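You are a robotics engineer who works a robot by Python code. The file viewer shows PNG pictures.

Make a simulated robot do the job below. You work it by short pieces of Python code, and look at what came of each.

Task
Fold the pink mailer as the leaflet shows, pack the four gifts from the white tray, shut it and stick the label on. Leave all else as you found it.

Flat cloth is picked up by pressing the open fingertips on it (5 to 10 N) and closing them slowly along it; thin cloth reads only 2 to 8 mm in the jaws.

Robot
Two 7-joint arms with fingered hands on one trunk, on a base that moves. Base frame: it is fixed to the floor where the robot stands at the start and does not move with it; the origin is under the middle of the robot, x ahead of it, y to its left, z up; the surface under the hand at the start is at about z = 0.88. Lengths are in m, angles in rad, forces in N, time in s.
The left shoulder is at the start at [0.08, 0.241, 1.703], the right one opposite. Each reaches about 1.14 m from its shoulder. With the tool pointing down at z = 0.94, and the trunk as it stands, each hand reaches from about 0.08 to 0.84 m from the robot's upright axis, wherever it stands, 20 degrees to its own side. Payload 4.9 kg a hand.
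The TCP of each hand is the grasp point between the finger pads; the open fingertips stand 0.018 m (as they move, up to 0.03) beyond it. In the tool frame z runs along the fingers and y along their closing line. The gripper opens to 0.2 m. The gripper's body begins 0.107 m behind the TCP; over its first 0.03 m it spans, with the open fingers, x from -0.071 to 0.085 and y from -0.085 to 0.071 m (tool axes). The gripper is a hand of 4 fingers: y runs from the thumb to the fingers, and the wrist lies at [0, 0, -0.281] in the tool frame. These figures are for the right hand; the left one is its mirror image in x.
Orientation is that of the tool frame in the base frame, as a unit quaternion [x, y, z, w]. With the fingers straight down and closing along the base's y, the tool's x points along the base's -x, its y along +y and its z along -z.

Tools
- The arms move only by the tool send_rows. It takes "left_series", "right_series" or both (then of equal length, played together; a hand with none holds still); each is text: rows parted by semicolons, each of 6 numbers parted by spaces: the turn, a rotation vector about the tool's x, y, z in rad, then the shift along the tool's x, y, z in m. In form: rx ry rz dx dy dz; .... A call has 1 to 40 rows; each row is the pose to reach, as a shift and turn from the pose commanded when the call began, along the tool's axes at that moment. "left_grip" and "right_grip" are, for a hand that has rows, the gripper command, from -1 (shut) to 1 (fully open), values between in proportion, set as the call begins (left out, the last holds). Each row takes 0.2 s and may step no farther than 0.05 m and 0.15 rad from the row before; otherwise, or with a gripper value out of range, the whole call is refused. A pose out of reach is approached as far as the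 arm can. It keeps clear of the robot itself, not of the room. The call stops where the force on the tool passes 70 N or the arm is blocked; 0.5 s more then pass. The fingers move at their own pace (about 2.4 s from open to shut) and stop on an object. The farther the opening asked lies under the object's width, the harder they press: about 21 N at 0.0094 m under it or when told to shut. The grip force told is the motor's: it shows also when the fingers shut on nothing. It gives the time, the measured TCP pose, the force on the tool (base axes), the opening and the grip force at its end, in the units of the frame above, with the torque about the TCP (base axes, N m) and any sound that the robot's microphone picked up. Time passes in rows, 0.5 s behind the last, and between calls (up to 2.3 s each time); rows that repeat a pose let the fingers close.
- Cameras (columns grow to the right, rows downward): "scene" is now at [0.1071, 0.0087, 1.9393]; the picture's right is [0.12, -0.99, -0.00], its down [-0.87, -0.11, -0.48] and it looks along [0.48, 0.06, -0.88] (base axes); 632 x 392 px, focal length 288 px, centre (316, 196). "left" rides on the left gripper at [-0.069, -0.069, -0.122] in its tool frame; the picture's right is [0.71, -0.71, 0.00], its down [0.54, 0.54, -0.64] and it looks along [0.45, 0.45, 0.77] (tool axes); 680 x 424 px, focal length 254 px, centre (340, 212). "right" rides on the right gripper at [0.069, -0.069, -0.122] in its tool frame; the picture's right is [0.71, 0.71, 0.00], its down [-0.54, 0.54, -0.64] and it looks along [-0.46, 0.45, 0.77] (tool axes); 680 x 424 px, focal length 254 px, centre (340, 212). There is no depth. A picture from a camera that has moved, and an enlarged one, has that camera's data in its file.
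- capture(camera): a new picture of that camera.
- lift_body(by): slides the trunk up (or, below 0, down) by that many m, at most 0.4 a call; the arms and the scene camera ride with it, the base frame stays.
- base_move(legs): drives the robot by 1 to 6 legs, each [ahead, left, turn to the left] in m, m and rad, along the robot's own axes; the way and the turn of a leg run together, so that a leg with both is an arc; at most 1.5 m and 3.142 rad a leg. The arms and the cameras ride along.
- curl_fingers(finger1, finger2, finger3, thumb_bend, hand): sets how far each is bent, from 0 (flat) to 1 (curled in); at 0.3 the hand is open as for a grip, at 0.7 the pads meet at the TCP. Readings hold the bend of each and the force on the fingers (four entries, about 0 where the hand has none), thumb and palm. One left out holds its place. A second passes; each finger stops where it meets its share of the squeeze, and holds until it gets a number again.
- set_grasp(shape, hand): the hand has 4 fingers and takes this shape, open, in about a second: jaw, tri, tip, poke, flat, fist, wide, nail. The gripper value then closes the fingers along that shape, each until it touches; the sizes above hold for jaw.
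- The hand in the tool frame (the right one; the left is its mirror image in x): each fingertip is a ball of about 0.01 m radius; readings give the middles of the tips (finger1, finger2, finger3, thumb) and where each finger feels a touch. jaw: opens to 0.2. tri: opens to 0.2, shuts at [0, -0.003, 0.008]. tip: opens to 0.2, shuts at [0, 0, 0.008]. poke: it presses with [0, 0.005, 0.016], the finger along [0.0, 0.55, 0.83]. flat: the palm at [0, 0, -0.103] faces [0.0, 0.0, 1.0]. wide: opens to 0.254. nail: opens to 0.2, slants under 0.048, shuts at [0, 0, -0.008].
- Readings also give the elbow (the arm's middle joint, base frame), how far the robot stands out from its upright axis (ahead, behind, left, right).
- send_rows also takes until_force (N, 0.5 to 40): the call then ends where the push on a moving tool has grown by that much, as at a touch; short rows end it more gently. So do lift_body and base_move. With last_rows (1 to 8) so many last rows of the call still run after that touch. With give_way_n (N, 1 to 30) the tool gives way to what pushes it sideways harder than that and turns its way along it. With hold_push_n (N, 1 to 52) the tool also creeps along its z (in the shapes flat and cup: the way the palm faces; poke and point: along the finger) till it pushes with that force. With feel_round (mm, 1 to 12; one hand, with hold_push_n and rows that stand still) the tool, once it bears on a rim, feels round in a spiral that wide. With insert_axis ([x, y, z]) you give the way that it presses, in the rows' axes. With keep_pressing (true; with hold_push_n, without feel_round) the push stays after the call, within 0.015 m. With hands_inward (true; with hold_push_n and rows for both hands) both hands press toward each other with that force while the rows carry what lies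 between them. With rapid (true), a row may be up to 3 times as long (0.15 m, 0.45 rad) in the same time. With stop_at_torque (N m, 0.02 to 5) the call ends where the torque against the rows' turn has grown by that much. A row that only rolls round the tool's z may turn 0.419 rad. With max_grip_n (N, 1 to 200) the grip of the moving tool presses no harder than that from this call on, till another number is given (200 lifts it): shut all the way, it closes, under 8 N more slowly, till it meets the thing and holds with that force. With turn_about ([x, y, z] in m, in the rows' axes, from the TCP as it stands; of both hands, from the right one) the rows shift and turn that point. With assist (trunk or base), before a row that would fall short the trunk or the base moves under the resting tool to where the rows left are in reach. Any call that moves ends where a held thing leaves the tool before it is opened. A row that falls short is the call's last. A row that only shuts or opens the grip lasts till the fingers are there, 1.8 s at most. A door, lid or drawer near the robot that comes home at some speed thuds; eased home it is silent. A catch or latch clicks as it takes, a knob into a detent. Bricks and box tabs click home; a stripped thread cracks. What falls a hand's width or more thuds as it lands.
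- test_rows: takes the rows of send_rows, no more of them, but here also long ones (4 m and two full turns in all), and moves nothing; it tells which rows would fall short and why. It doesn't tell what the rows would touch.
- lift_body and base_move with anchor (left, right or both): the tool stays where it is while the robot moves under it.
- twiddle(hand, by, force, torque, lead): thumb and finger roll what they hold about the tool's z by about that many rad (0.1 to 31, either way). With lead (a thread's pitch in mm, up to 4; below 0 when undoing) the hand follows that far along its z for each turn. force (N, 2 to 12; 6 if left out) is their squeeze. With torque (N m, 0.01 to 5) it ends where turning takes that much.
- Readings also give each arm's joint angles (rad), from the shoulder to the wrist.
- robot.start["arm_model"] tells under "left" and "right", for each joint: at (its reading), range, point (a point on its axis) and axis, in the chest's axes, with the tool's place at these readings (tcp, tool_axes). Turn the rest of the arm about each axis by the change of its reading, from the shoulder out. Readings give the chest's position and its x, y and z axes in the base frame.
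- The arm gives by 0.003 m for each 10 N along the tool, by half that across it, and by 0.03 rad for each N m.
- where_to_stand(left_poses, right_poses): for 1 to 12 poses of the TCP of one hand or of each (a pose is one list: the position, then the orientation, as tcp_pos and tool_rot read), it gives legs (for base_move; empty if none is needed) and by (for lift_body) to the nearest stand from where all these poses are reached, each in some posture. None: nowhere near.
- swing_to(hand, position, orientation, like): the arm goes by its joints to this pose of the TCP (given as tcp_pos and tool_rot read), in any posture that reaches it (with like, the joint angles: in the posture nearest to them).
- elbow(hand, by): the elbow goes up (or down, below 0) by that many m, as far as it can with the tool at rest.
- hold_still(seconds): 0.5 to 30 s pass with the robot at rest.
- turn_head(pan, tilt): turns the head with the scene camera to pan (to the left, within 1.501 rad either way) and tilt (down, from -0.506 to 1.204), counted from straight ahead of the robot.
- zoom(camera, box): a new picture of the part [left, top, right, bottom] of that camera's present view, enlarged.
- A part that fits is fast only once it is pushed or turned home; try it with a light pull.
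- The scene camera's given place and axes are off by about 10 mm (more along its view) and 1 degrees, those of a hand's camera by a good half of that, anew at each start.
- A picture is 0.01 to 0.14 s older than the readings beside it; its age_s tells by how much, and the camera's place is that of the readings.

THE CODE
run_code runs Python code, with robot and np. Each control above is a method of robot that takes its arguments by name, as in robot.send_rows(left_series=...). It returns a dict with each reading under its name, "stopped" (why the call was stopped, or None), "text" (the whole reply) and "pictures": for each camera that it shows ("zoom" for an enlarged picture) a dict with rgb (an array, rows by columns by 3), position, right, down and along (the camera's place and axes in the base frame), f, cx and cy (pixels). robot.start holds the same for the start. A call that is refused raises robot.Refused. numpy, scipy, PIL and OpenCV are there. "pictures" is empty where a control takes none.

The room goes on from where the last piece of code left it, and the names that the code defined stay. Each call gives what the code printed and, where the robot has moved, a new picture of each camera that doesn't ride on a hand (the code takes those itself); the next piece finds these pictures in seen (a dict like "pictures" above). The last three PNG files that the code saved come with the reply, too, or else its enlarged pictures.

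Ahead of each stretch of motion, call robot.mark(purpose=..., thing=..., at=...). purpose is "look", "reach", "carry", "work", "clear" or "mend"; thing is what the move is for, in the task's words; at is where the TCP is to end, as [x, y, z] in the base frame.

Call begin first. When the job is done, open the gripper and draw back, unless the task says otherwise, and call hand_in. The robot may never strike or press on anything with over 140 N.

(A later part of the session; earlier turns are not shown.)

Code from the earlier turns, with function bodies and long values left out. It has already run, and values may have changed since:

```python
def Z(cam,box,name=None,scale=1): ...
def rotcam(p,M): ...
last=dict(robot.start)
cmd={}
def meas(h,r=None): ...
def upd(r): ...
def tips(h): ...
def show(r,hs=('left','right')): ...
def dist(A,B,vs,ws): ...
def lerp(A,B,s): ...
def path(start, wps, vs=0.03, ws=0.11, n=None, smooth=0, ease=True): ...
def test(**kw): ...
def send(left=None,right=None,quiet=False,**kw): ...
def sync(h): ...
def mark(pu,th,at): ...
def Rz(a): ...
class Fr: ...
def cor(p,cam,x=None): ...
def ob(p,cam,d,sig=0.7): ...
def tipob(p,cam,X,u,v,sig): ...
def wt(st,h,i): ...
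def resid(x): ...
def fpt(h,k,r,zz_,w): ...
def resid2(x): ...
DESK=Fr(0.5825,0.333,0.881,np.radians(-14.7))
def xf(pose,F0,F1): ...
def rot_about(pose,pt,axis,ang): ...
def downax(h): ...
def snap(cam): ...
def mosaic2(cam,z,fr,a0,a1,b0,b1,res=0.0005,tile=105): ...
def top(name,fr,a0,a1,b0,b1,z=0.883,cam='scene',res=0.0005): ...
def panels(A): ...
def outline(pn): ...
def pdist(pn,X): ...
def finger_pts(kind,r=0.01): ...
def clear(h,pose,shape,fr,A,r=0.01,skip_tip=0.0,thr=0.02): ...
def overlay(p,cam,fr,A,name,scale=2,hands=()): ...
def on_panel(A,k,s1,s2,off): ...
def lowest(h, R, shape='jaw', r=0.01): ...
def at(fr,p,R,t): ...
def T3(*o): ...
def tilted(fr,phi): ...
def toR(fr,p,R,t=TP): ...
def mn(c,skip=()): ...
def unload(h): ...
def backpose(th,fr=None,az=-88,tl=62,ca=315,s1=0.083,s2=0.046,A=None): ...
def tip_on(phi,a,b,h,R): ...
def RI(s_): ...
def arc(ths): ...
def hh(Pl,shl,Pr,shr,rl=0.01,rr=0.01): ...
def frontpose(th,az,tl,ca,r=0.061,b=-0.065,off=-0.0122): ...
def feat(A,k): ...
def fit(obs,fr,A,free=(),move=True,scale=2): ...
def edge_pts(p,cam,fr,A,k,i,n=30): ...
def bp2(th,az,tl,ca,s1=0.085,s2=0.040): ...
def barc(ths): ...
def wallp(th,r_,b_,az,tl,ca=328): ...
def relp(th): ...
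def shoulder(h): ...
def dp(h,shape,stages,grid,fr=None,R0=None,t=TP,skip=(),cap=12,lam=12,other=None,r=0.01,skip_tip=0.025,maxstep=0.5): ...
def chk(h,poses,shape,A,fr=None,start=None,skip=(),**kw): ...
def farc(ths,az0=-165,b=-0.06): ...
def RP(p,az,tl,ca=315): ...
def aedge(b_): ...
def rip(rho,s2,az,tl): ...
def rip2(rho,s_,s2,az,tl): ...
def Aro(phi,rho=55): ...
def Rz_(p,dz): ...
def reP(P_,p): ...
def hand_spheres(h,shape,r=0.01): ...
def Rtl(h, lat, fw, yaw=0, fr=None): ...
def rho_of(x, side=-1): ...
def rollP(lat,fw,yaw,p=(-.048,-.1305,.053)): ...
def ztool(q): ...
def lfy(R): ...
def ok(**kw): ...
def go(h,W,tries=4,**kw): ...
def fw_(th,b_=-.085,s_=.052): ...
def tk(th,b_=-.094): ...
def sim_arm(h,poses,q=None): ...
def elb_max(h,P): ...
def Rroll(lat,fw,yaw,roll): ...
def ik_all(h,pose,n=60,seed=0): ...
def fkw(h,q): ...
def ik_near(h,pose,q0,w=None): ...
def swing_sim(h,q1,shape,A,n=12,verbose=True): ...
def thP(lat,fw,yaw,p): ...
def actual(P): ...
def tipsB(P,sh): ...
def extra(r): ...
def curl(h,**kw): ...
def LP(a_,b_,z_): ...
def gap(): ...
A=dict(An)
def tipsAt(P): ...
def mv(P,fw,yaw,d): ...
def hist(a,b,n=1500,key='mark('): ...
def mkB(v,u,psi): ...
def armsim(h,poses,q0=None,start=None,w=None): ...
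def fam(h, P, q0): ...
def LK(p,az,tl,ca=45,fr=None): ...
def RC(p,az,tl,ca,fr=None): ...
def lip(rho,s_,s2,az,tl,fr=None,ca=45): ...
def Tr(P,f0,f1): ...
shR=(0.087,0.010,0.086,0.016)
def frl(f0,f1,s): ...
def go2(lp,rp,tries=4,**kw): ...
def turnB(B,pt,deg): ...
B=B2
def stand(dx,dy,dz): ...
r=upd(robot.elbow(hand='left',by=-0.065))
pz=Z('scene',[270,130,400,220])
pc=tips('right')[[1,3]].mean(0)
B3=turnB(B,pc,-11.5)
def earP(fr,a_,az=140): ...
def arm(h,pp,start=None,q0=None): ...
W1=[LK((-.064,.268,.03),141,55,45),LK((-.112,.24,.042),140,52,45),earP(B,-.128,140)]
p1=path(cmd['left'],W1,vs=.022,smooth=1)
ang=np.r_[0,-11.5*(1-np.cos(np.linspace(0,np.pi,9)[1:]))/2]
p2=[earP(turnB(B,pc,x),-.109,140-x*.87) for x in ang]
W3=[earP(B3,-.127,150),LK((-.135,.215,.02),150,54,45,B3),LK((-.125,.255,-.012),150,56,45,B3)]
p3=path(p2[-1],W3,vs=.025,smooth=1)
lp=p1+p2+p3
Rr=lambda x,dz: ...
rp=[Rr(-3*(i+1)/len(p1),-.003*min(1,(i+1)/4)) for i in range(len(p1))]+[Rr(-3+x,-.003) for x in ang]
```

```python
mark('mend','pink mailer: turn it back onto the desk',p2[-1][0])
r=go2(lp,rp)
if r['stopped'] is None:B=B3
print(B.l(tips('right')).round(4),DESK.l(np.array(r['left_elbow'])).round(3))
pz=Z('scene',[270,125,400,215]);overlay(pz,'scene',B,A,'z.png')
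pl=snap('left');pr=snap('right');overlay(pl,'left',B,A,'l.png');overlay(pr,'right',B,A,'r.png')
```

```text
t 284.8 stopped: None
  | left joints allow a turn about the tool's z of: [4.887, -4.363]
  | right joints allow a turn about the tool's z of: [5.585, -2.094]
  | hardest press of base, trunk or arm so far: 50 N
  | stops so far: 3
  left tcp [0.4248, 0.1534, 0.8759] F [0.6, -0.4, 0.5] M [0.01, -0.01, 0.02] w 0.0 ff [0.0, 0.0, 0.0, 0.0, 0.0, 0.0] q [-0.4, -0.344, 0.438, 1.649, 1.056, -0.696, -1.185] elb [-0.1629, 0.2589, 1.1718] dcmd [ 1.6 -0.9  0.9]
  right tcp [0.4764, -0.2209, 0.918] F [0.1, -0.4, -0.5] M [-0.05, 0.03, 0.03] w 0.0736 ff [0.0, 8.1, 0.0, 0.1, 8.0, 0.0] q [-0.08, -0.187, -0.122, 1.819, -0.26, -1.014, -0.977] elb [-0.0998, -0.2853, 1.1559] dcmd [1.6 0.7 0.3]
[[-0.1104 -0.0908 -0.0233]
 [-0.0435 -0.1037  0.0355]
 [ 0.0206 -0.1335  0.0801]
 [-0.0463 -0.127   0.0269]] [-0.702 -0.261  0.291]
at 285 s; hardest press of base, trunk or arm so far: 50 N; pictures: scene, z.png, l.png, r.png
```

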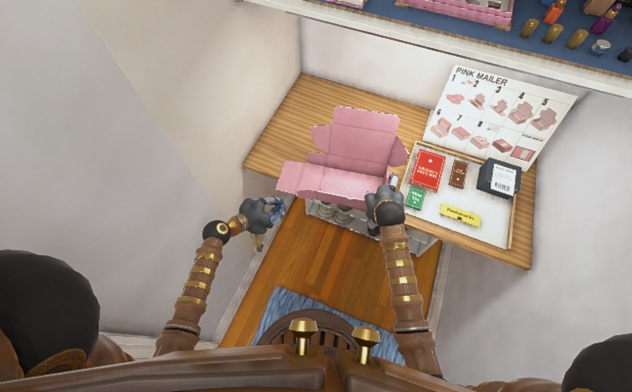

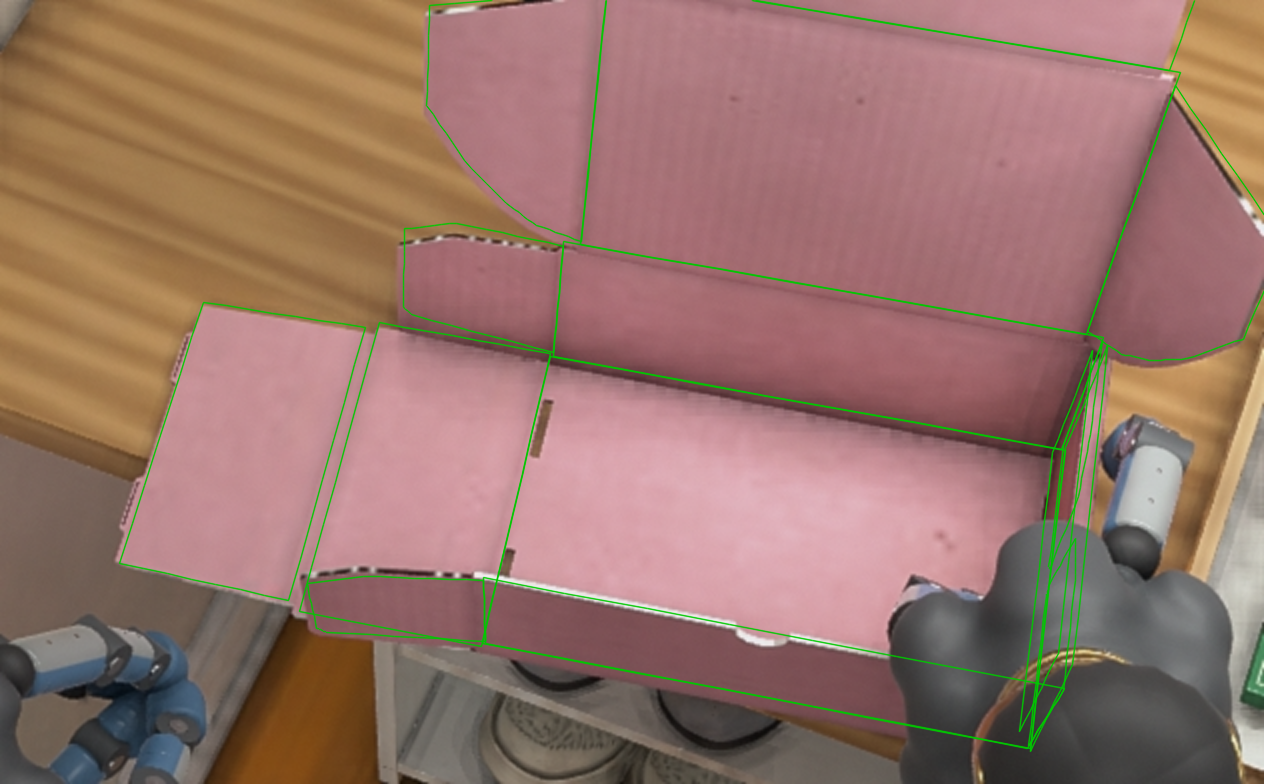

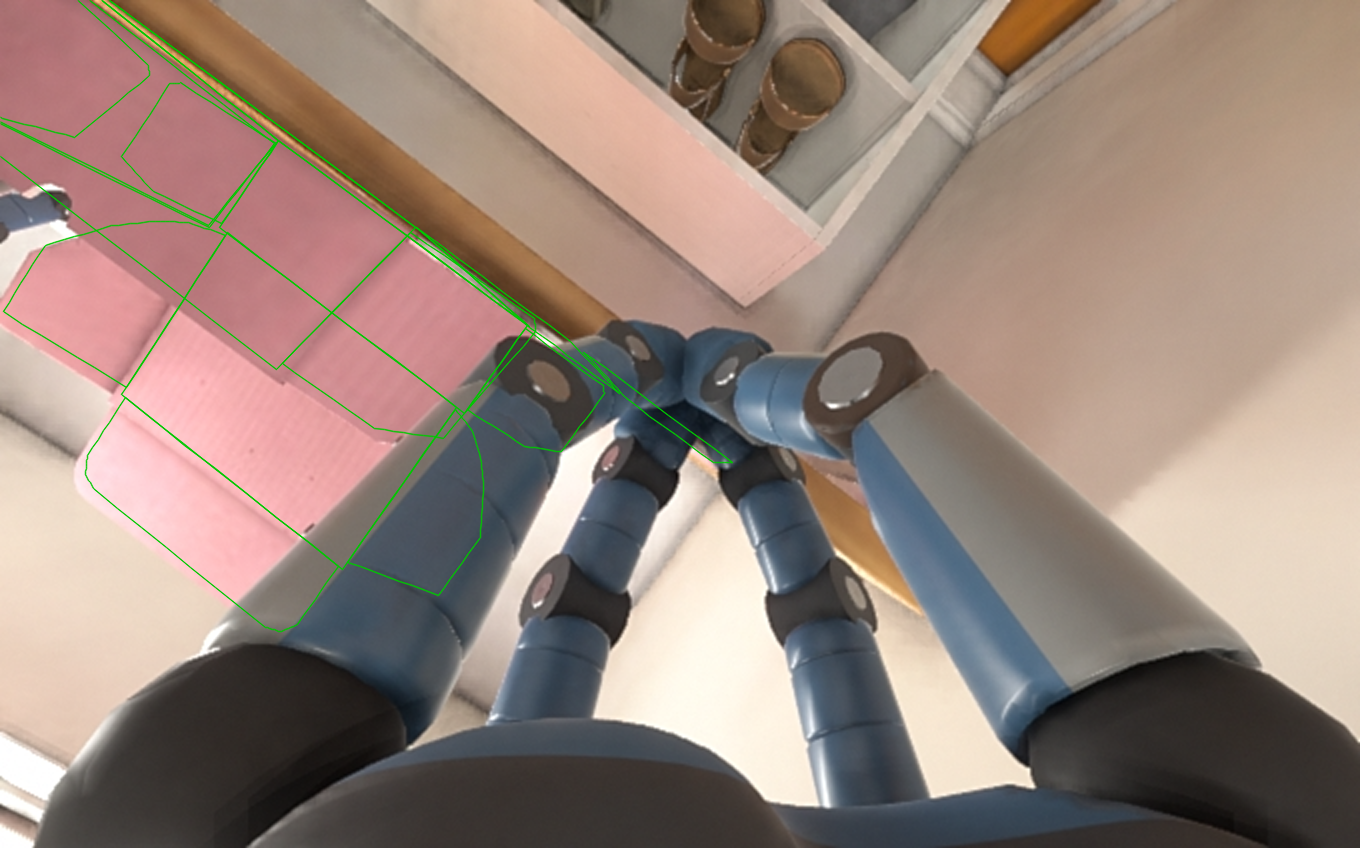

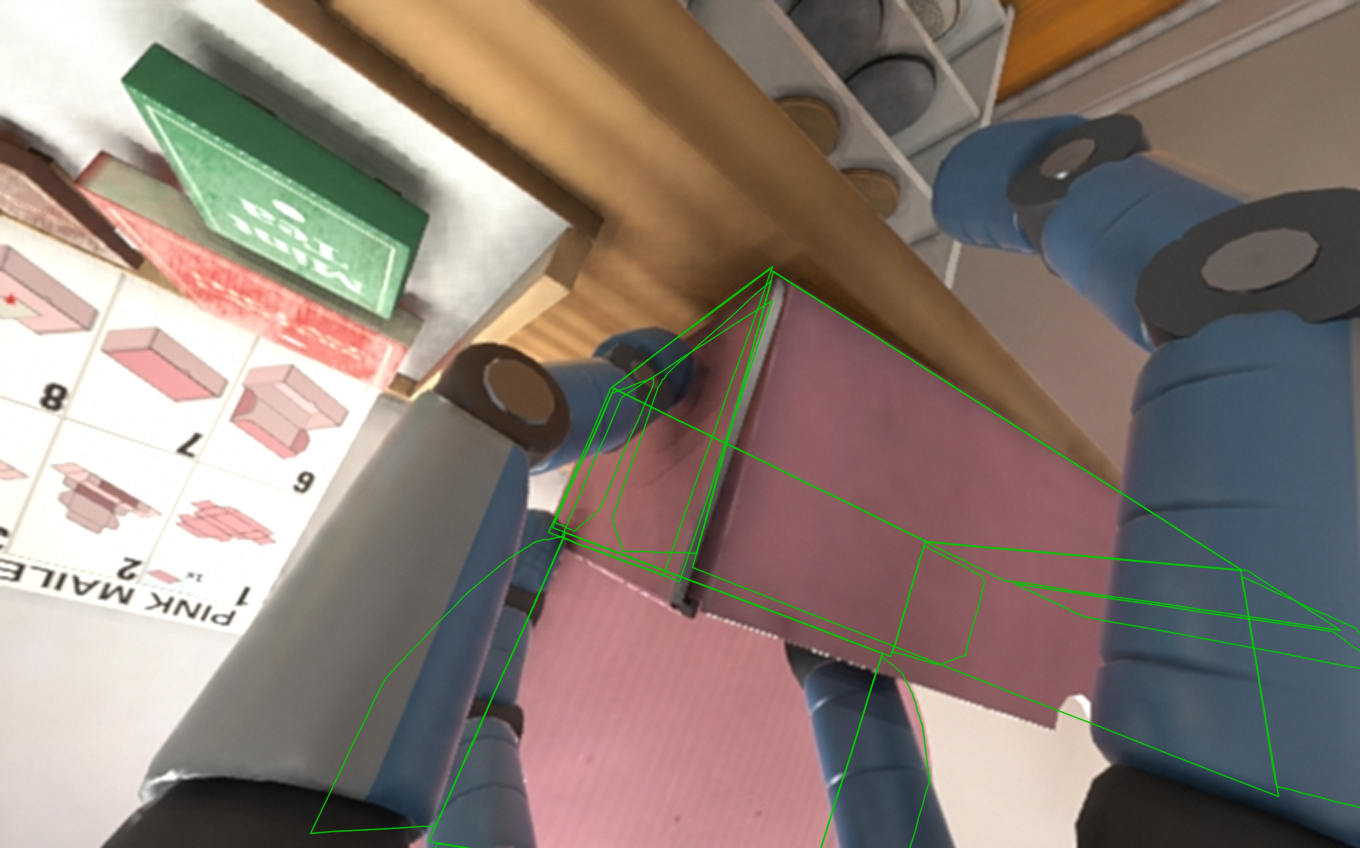

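```python
A.update(F=84,FL=-8,BL=-4,B=85)
HSn=RC((.008,.150,.011),-95,42,0)
print(clear('right',HSn,'jaw',B,dict(A,LI=112),thr=.03))
P0=cmd['right'];d=B.R@np.array([-.35,0.1,1.])
up=[P0]+[(P0[0]+d*s_,P0[1]) for s_ in(.008,.026,.05,.074,.094)]
up[-1]=lerp(up[-1],(up[-1][0],RC((0,0,0),-130,30,0)[1]),.25);up[-2]=lerp(up[-2],(up[-2][0],RC((0,0,0),-130,30,0)[1]),.1)
for i,p_ in enumerate(up):
    rr=min(.087,.012+.042*.2*(i+1));print(i,clear('right',p_,(.087,rr,.087,rr+.005),B,A,thr=.02))
Wr=[RC((-.055,-.07,.15),-135,28,0),RC((-.02,.02,.135),-110,33,0),RC((.004,.11,.085),-98,40,0),RC((.008,.146,.035),-95,42,0),Rz_(HSn,.003)]
rp=path(up[-1],Wr,n=17,smooth=2)
for i,p_ in enumerate(rp):
    rr=max(.01,.087-.042*.2*(i));print(i,round(rr,3),clear('right',p_,'jaw',B,A,r=rr,thr=.025),end=' | ')
print(max(dist(a,b,.05,.15) for a,b in zip([up[-1]]+rp,rp)));arm('right',up+rp);print(ok(right=up+rp))
```

```text
{'base': 10, 'B': 27, 'BL': 29, 'lid': 17, 'DL': 28, 'LO': -1, 'LI': 14, 'desk': 0}
0 {'base': 19, 'F': 2, 'FR': 8, 'BR': 7, 'RO': 2, 'RI': 7, 'desk': 15, 'tray': 4}
1 {'F': 6, 'FR': 15, 'BR': 12, 'RO': 4, 'RI': 9, 'desk': 19, 'tray': 3}
2 {'F': 12, 'RO': 17, 'RI': 20, 'tray': 11}
3 {'F': 18}
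4 {}
5 {}
0 0.087 {} | 1 0.079 {} | 2 0.07 {} | 3 0.062 {} | 4 0.053 {} | 5 0.045 {} | 6 0.037 {} | 7 0.028 {} | 8 0.02 {} | 9 0.011 {} | 10 0.01 {} | 11 0.01 {} | 12 0.01 {} | 13 0.01 {} | 14 0.01 {'lid': 24} | 15 0.01 {'base': 25, 'lid': 20, 'LO': 17, 'desk': 19} | 16 0.01 {'base': 12, 'lid': 17, 'LO': 2, 'desk': 3} | 0.6184627264756654
right err 0.0000 j6 -1.59 -1.1 j7 -2.11 -0.98 j5 -0.26 0.75 j4min 1.12 elb x> 0.02 |y|> 0.21 u [0.68 0.77] wrist x> 0.42 wrist u [0.48 0.62]
every row is in reach
at 285 s; hardest press of base, trunk or arm so far: 50 N; pictures: scene
```

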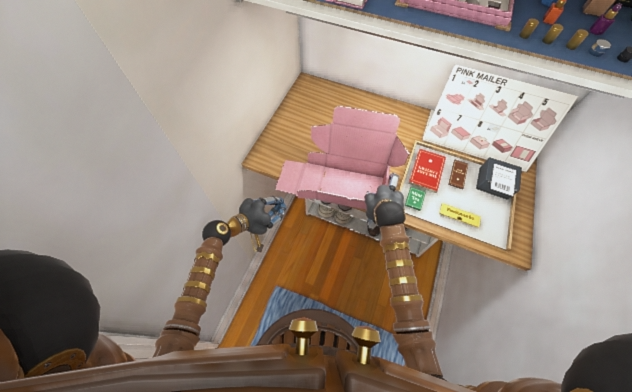

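```python
print(clear('right',up[-1],'jaw',B,A,r=.11,thr=.04),clear('left',cmd['left'],'poke',B,A,thr=.04))
mark('clear','pink mailer: right wall',up[-1][0])
r=curl('right',finger2=0.65,thumb_bend=0.66)
print(last['right_fingertips'])
```

```text
{'DR': 35} {}
286.7 None [0.39, 0.65, 0.4, 0.66] [0.1, 0.1, 0.0, 0.0, 0.1, 0.0] [-0.2, -0.1, 0.7] [[-0.0377, -0.0909, 0.0312], [-0.046, -0.132, 0.0244]] []
[[0.0874, 0.0002, 0.0083], [0.0002, 0.0218, 0.0072], [-0.0843, -0.0003, 0.0082], [0.0008, -0.0207, 0.0087]]
at 287 s; hardest press of base, trunk or arm so far: 50 N; pictures: scene
```

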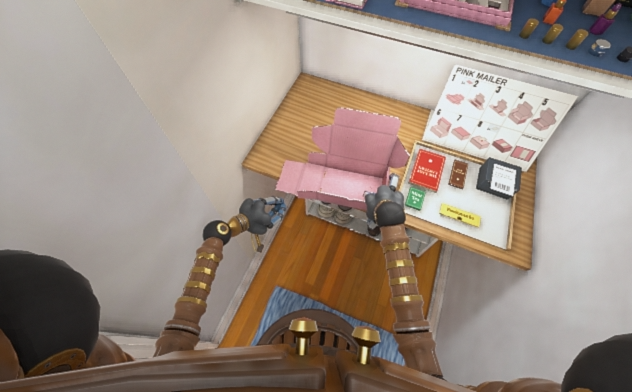

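```python
upp=[(p_[0]+B.R@np.array([0,-.004,0])*min(1,(i+1)/2),p_[1]) for i,p_ in enumerate(up[1:])]
r=send(right=upp)
assert r['stopped'] is None
mark('reach','pink mailer: left side panel',HSn[0])
r=upd(robot.set_grasp(shape='jaw',hand='right'))
r=upd(robot.set_grasp(shape='poke',hand='left'));show(r)
print(last['left_fingertips'],last['right_fingertips'])
pz=Z('scene',[270,105,420,215]);overlay(pz,'scene',B,A,'z.png')
pl=snap('left');pr=snap('right');overlay(pl,'left',B,A,'l.png');overlay(pr,'right',B,A,'r.png')
```

```text
t 288.1 stopped: None
  | right joints allow a turn about the tool's z of: [5.585, -1.92]
  | hardest press of base, trunk or arm so far: 50 N
  | stops so far: 3
  right tcp [0.4433, -0.2132, 1.0107] F [-0.3, 0.3, -0.2] M [0.0, 0.02, 0.01] w 0.0745 ff [0.1, 0.0, 0.0, 0.0, 0.0, 0.1] q [-0.08, -0.225, -0.073, 2.1, -0.061, -1.272, -1.176] elb [-0.1198, -0.2878, 1.1563] dcmd [ 0.9  0.4 -1. ]
t 290.7 stopped: None
  | hardest press of base, trunk or arm so far: 50 N
  | stops so far: 3
  left tcp [0.4227, 0.1532, 0.8747] F [-1.0, 0.2, 1.1] M [0.02, 0.05, 0.01] w 0.0 ff [0.0, 0.0, 0.0, 0.1, 0.0, 0.1] q [-0.4, -0.346, 0.435, 1.649, 1.051, -0.693, -1.18] elb [-0.1629, 0.2589, 1.1718] dcmd [-0.5 -1.1 -0.3]
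  right tcp [0.4436, -0.2135, 1.0101] F [0.8, -0.7, -0.4] M [0.04, -0.01, 0.04] w 0.2 ff [0.0, 0.1, 0.0, 0.1, 0.1, 0.0] q [-0.079, -0.223, -0.072, 2.098, -0.058, -1.274, -1.178] elb [-0.119, -0.2866, 1.1579] dcmd [ 1.2  0.1 -1.6]
[[-0.0322, -0.0003, -0.0363], [0.0003, 0.032, -0.0375], [0.0321, -0.0002, -0.0378], [0.0003, 0.0059, 0.0052]] [[0.11, -0.0006, 0.0082], [-0.0003, 0.1101, 0.0079], [-0.1096, 0.0003, 0.0085], [0.0, -0.11, 0.008]]
at 291 s; hardest press of base, trunk or arm so far: 50 N; pictures: scene, z.png, l.png, r.png
```

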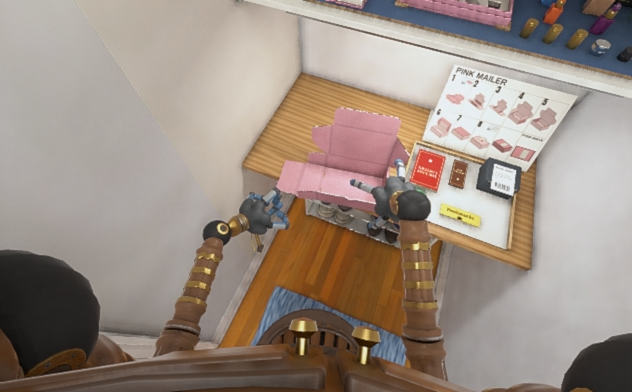

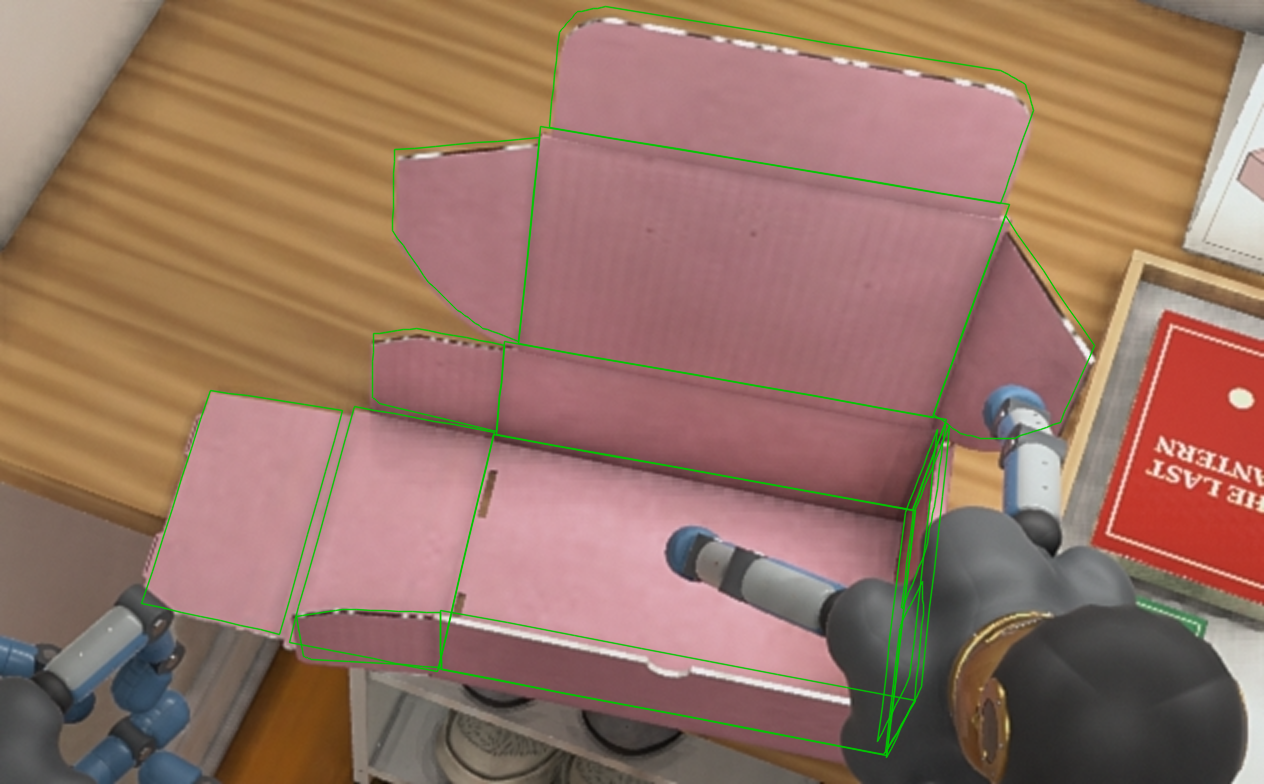

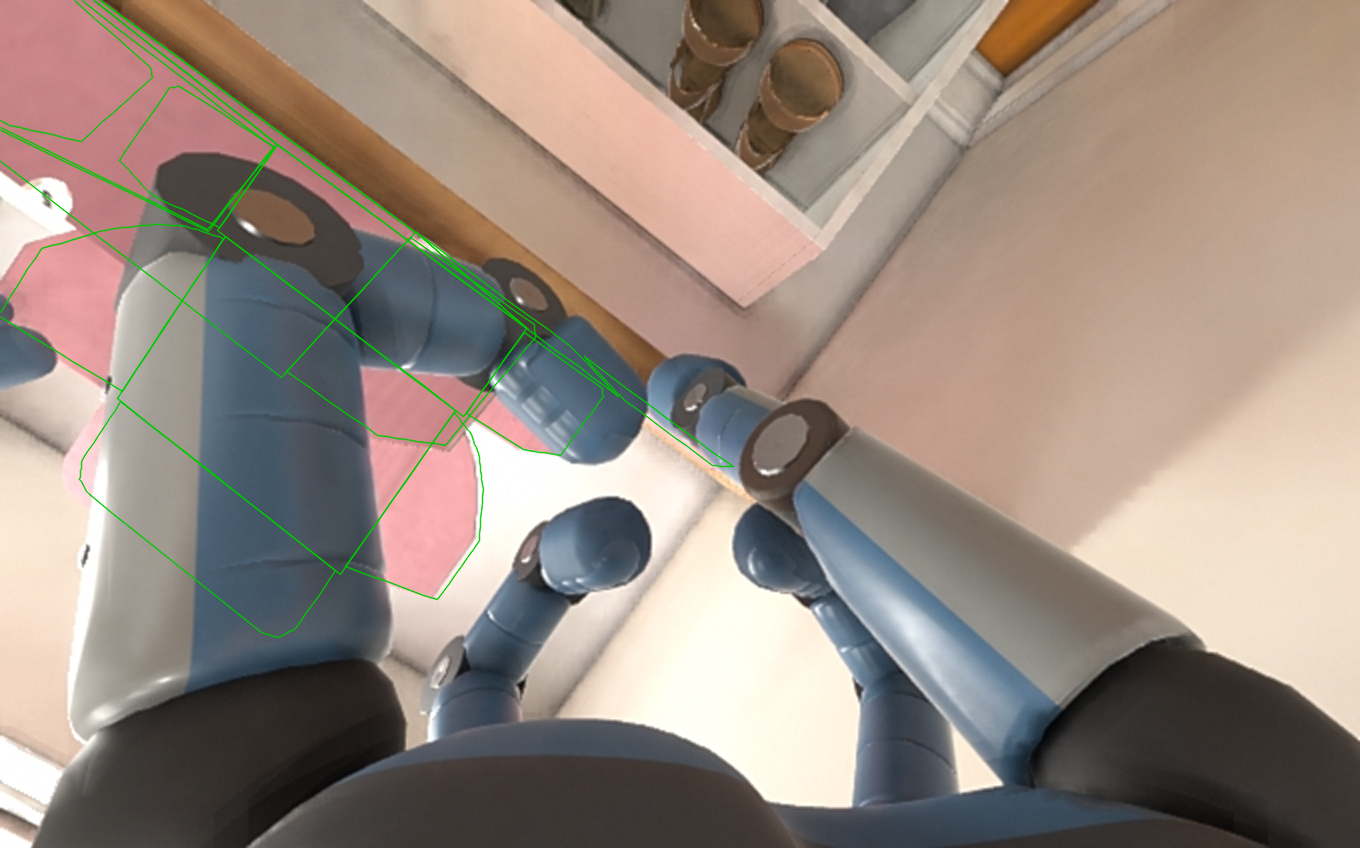

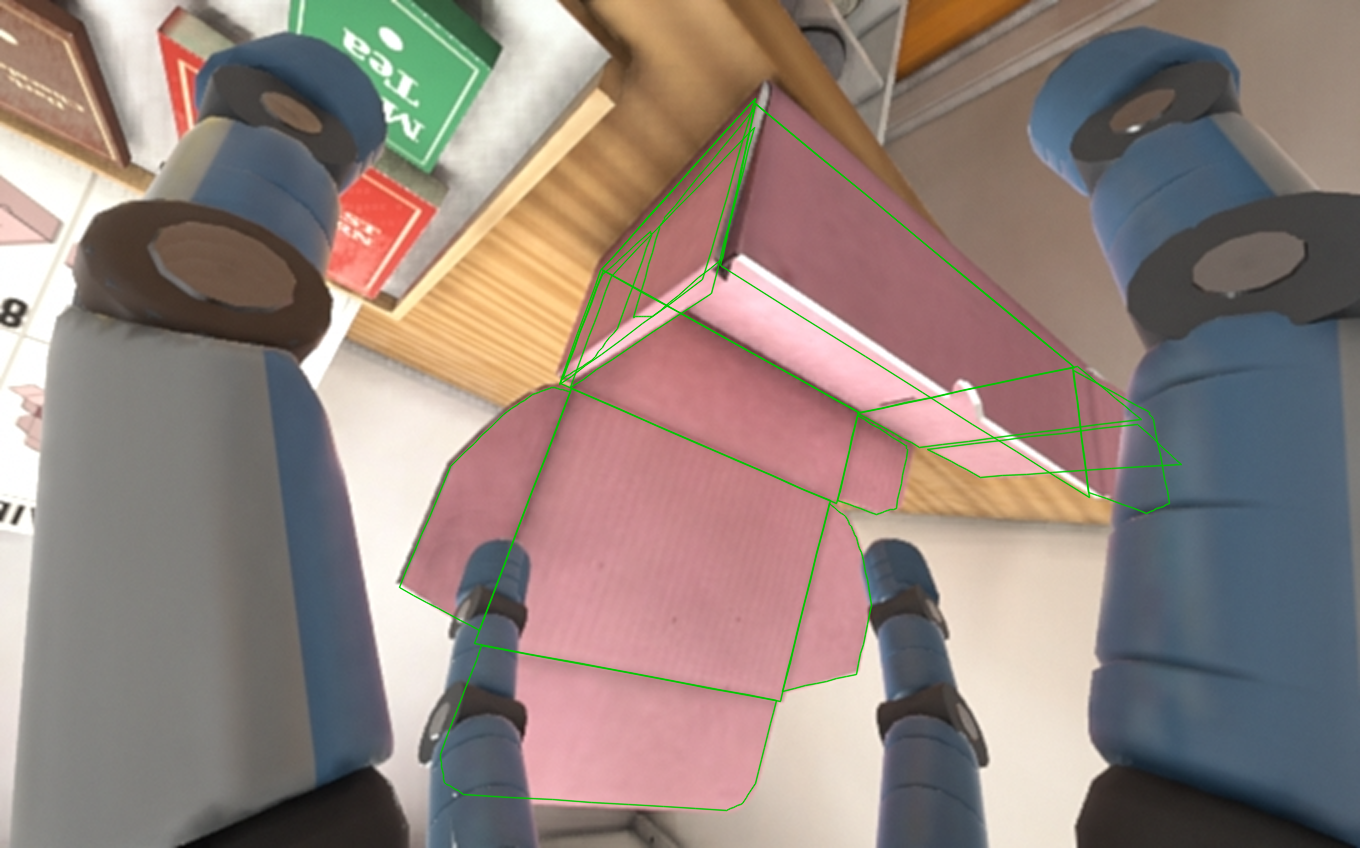

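```python
obs=[(pz,'scene',{'sLB':(487,493),('LO',2):(355,408),('LI',2):(211,391),('LI',1):(143,603),('lid',2):(541,136),('lid',1):(1005,214),('F',2):(441,614),('DL',5):(397,157),('BL',3):(374,342),('FL',3):(296,617)}),
 (pr,'right',{('base',0):(768,86),('F',1):(738,260),('lid',2):(782,699),('base',2):(859,411)})]
B,A=fit(obs,B,dict(A,DL=0),free=('B','lid','F','FL','BL'))
HSn=RC((.008,.150,.011),-95,42,0)
Wr=[RC((-.055,-.07,.155),-135,28,0),RC((-.02,.02,.14),-110,33,0),RC((.004,.11,.09),-98,40,0),RC((.008,.146,.035),-95,42,0),Rz_(HSn,.003)]
rp=path(cmd['right'],Wr,n=17,smooth=2)
for i,p_ in enumerate(rp):
    rr=max(.01,.11-.042*.2*(i));print(i,round(rr,3),clear('right',p_,'jaw',B,A,r=rr,thr=.02),end=' | ')
print()
tabP=[(-7,.054,-.052,150,56),(15,.054,-.052,150,56),(35,.054,-.052,148,55),(55,.054,-.052,146,54),(75,.054,-.052,143,53),(95,.053,-.052,140,52),(114,.052,-.052,138,51)]
arcL=[lip(*x) for x in tabP]
for x,P in zip(tabP,arcL):print(x[0],clear('left',P,'poke',B,dict(A,LI=max(0,x[0])),thr=.025,skip_tip=.015),'hh',hh(P,'poke',HSn,'jaw'))
lp=[cmd['left']]*9+path(cmd['left'],[LK((-.10,.256,-.02),150,56,45),arcL[0]],n=8,smooth=1)
chk('left',lp[9:],'poke',A);arm('left',lp+arcL);print(ok(left=lp,right=rp))
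```

```text
fit [ 0.0606 -0.4453  0.0015] yaw 9.4 {'B': 93.8, 'lid': -14.9, 'F': 84.5, 'FL': -7.2, 'BL': -8.2} rms 0.97
0 0.11 {} | 1 0.102 {} | 2 0.093 {} | 3 0.085 {} | 4 0.076 {} | 5 0.068 {} | 6 0.06 {} | 7 0.051 {} | 8 0.043 {} | 9 0.034 {} | 10 0.026 {} | 11 0.018 {} | 12 0.01 {} | 13 0.01 {} | 14 0.01 {'lid': 19} | 15 0.01 {'lid': 13, 'DL': 19, 'LO': 18, 'desk': 19} | 16 0.01 {'base': 12, 'BL': 20, 'lid': 9, 'DL': 17, 'LO': 2, 'desk': 3} | 
-7 {'LI': 4} hh 88
15 {'LI': 0} hh 91
35 {'LI': 4} hh 86
55 {'FL': 21, 'LI': 8} hh 76
75 {'FL': 21, 'LI': 12} hh 63
95 {'FL': 19, 'LI': 14} hh 46
114 {'FL': 13, 'LI': 14} hh 31
left 30 27LI 20LI 12LI 7LI 6LI 5LI 4LI
left err 0.0000 j6 -1.07 -0.75 j7 -1.25 -1.08 j5 0.81 1.05 j4min 1.49 elb x> 0.02 |y|> 0.27 u [0.27 0.27] wrist x> 0.41 wrist u [0.11 0.14]
every row is in reach
at 291 s; hardest press of base, trunk or arm so far: 50 N; pictures: scene
```

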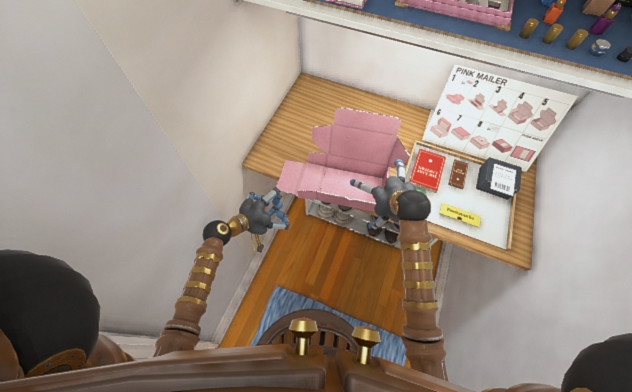

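```python
A.update(B=86,lid=-3,BL=-6)
arcL[0]=lip(-12,.054,-.052,150,56)
lp=[cmd['left']]*9+path(cmd['left'],[LK((-.10,.256,-.024),150,56,45),arcL[0]],n=8,smooth=1)
mark('reach','pink mailer: left inner wall, to crease it',lp[-1][0])
r=send(left=lp,right=rp,right_grip=-1.0)
assert r['stopped'] is None
mark('work','pink mailer: hold the left side panel down',HSn[0])
r=send(right=[cmd['right']]*6,hold_push_n=26,insert_axis=downax('right'),keep_pressing=True)
print(B.l(tips('right')).round(4),B.l(tips('left')).round(4)[3])
pz=Z('scene',[255,135,385,225]);overlay(pz,'scene',B,A,'z.png')
pr=snap('right');overlay(pr,'right',B,A,'r.png')
```

```text
t 295.3 stopped: None
  | left joints allow a turn about the tool's z of: [1.745, -4.189]
  | right joints allow a turn about the tool's z of: [5.236, -0.873]
  | hardest press of base, trunk or arm so far: 50 N
  | stops so far: 3
  left tcp [0.4948, 0.1511, 0.8637] F [-0.6, -0.8, 0.8] M [0.01, 0.01, 0.0] w 0.0 ff [0.1, 0.0, 0.0, 0.0, 0.1, 0.0] q [-0.403, -0.157, 0.522, 1.478, 1.023, -0.777, -1.264] elb [-0.0873, 0.2309, 1.1562] dcmd [-0.   0.2  0.6]
  right tcp [0.5571, 0.0319, 0.9182] F [5.3, -7.6, 20.2] M [-0.77, -0.57, -0.07] w 0.0758 ff [3.2, 0.0, 0.8, 0.0, 22.0, 0.0] q [-0.154, 0.319, -0.108, 1.204, 0.709, -1.222, -2.065] elb [0.1182, -0.2504, 1.1894] dcmd [ 7.1 -3.5 11. ]
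t 297.0 stopped: None
  | right joints allow a turn about the tool's z of: [5.236, -0.873]
  | hardest press of base, trunk or arm so far: 50 N
  | stops so far: 3
  right tcp [0.5595, 0.0306, 0.9101] F [9.4, -12.8, 18.7] M [-0.53, -0.62, -0.17] w 0.0269 ff [0.1, 0.0, 0.1, 0.1, 26.3, 0.0] q [-0.152, 0.321, -0.105, 1.178, 0.719, -1.201, -2.087] elb [0.1179, -0.2551, 1.1911] dcmd [0. 0. 0.]
[[0.0053 0.1434 0.0127]
 [0.0055 0.1644 0.0297]
 [0.0353 0.162  0.0319]
 [0.035  0.1358 0.0123]] [-0.0538  0.2585 -0.0223]
at 298 s; hardest press of base, trunk or arm so far: 50 N; pictures: scene, z.png, r.png
```

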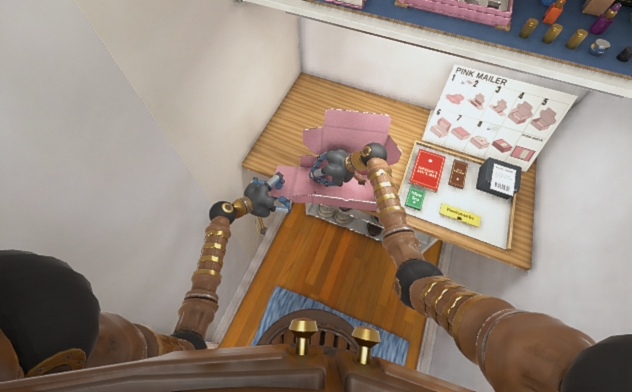

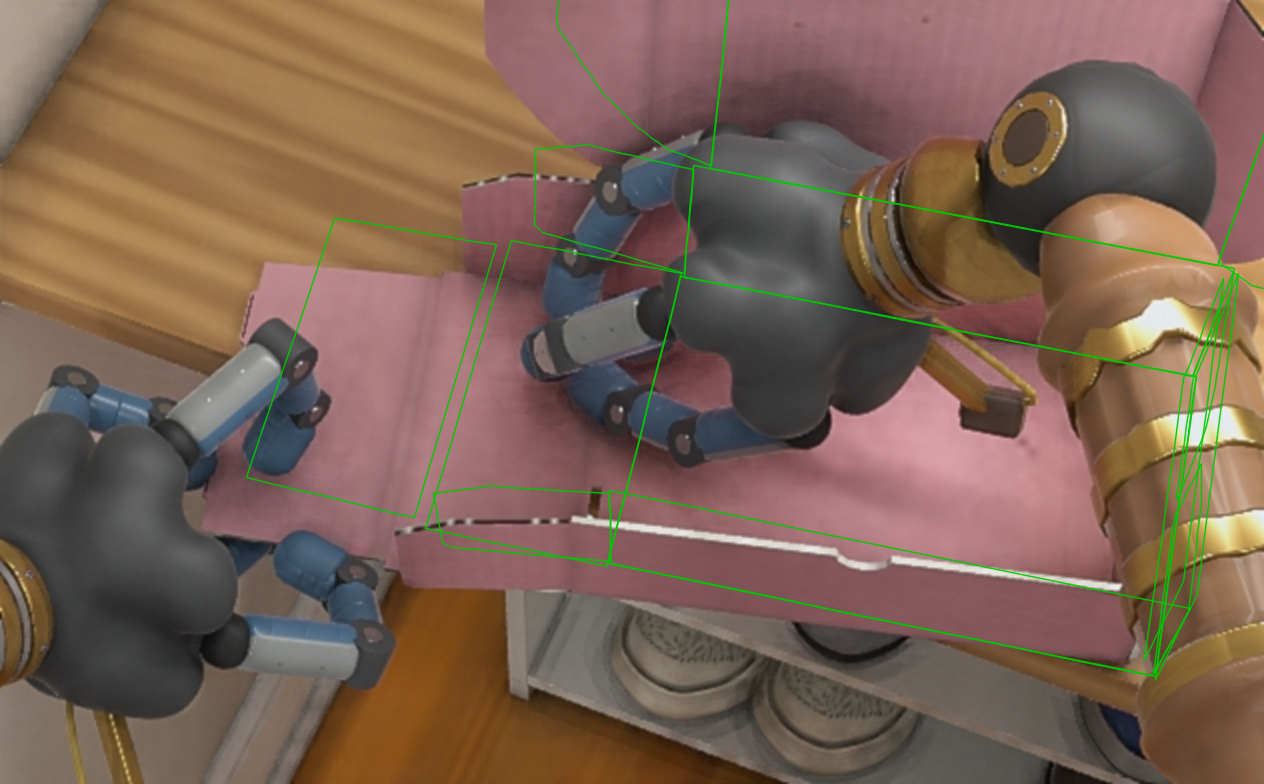

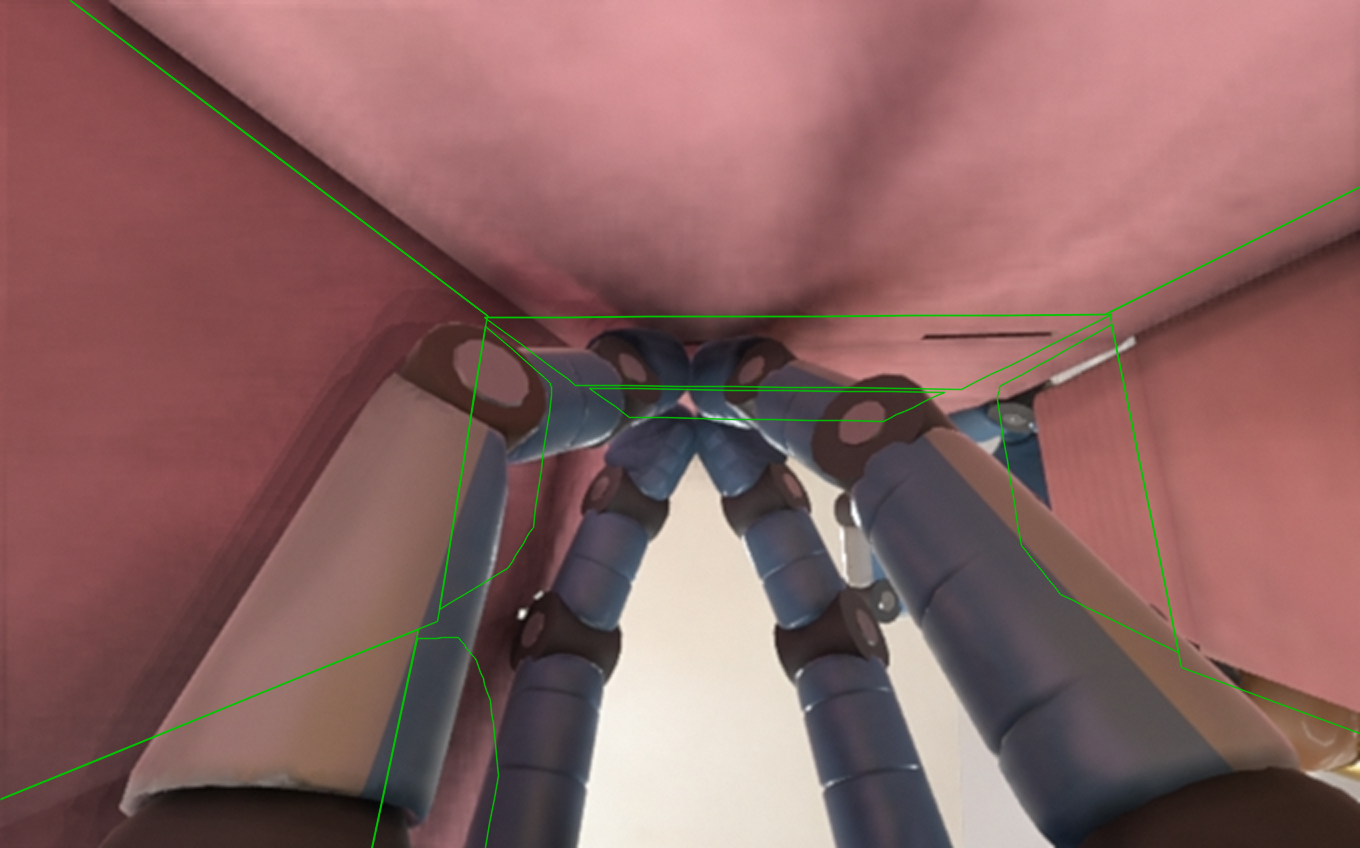

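```python
pz=Z('scene',[255,135,385,225],'z.png',2);pr=snap('right')
obs=[(pz,'scene',{('LI',2):(264,263),('LI',1):(203,528),('F',2):(572,520),('F',1):(1120,587),('BL',3):(463,186),('FL',3):(396,532),('base',0):(1133,660),('LO',2):(444,272)}),
 (pr,'right',{'sLF':(987,335),('base',3):(1135,342)})]
B,A=fit(obs,B,A,free=('F','FL','BL'))
overlay(pz,'scene',B,A,'z.png');overlay(pr,'right',B,A,'r.png');overlay(snap('left'),'left',B,A,'l.png')
print(B.l(tips('right')).round(4),B.l(tips('left')).round(4)[3],aedge(.25),aedge(.19),aedge(.119))
print(clear('right',meas('right'),'jaw',B,dict(A,LI=112),r=.015,thr=.03))
```

```text
fit [ 0.0507 -0.4258  0.0015] yaw 14.1 {'F': 84.9, 'FL': -7.4, 'BL': -2.5} rms 3.96
[[0.0219 0.1212 0.0127]
 [0.0239 0.1421 0.0297]
 [0.0534 0.1372 0.0319]
 [0.0509 0.1112 0.0123]] [-0.0274  0.2407 -0.0223] 0.009384179035003657 -0.005665327455264174 -0.02347391013541455
{'base': 2, 'B': 4, 'BL': 6, 'lid': 0, 'DL': 0, 'LO': 2, 'desk': 4}
at 298 s; hardest press of base, trunk or arm so far: 50 N; pictures: z.png, r.png, l.png
```

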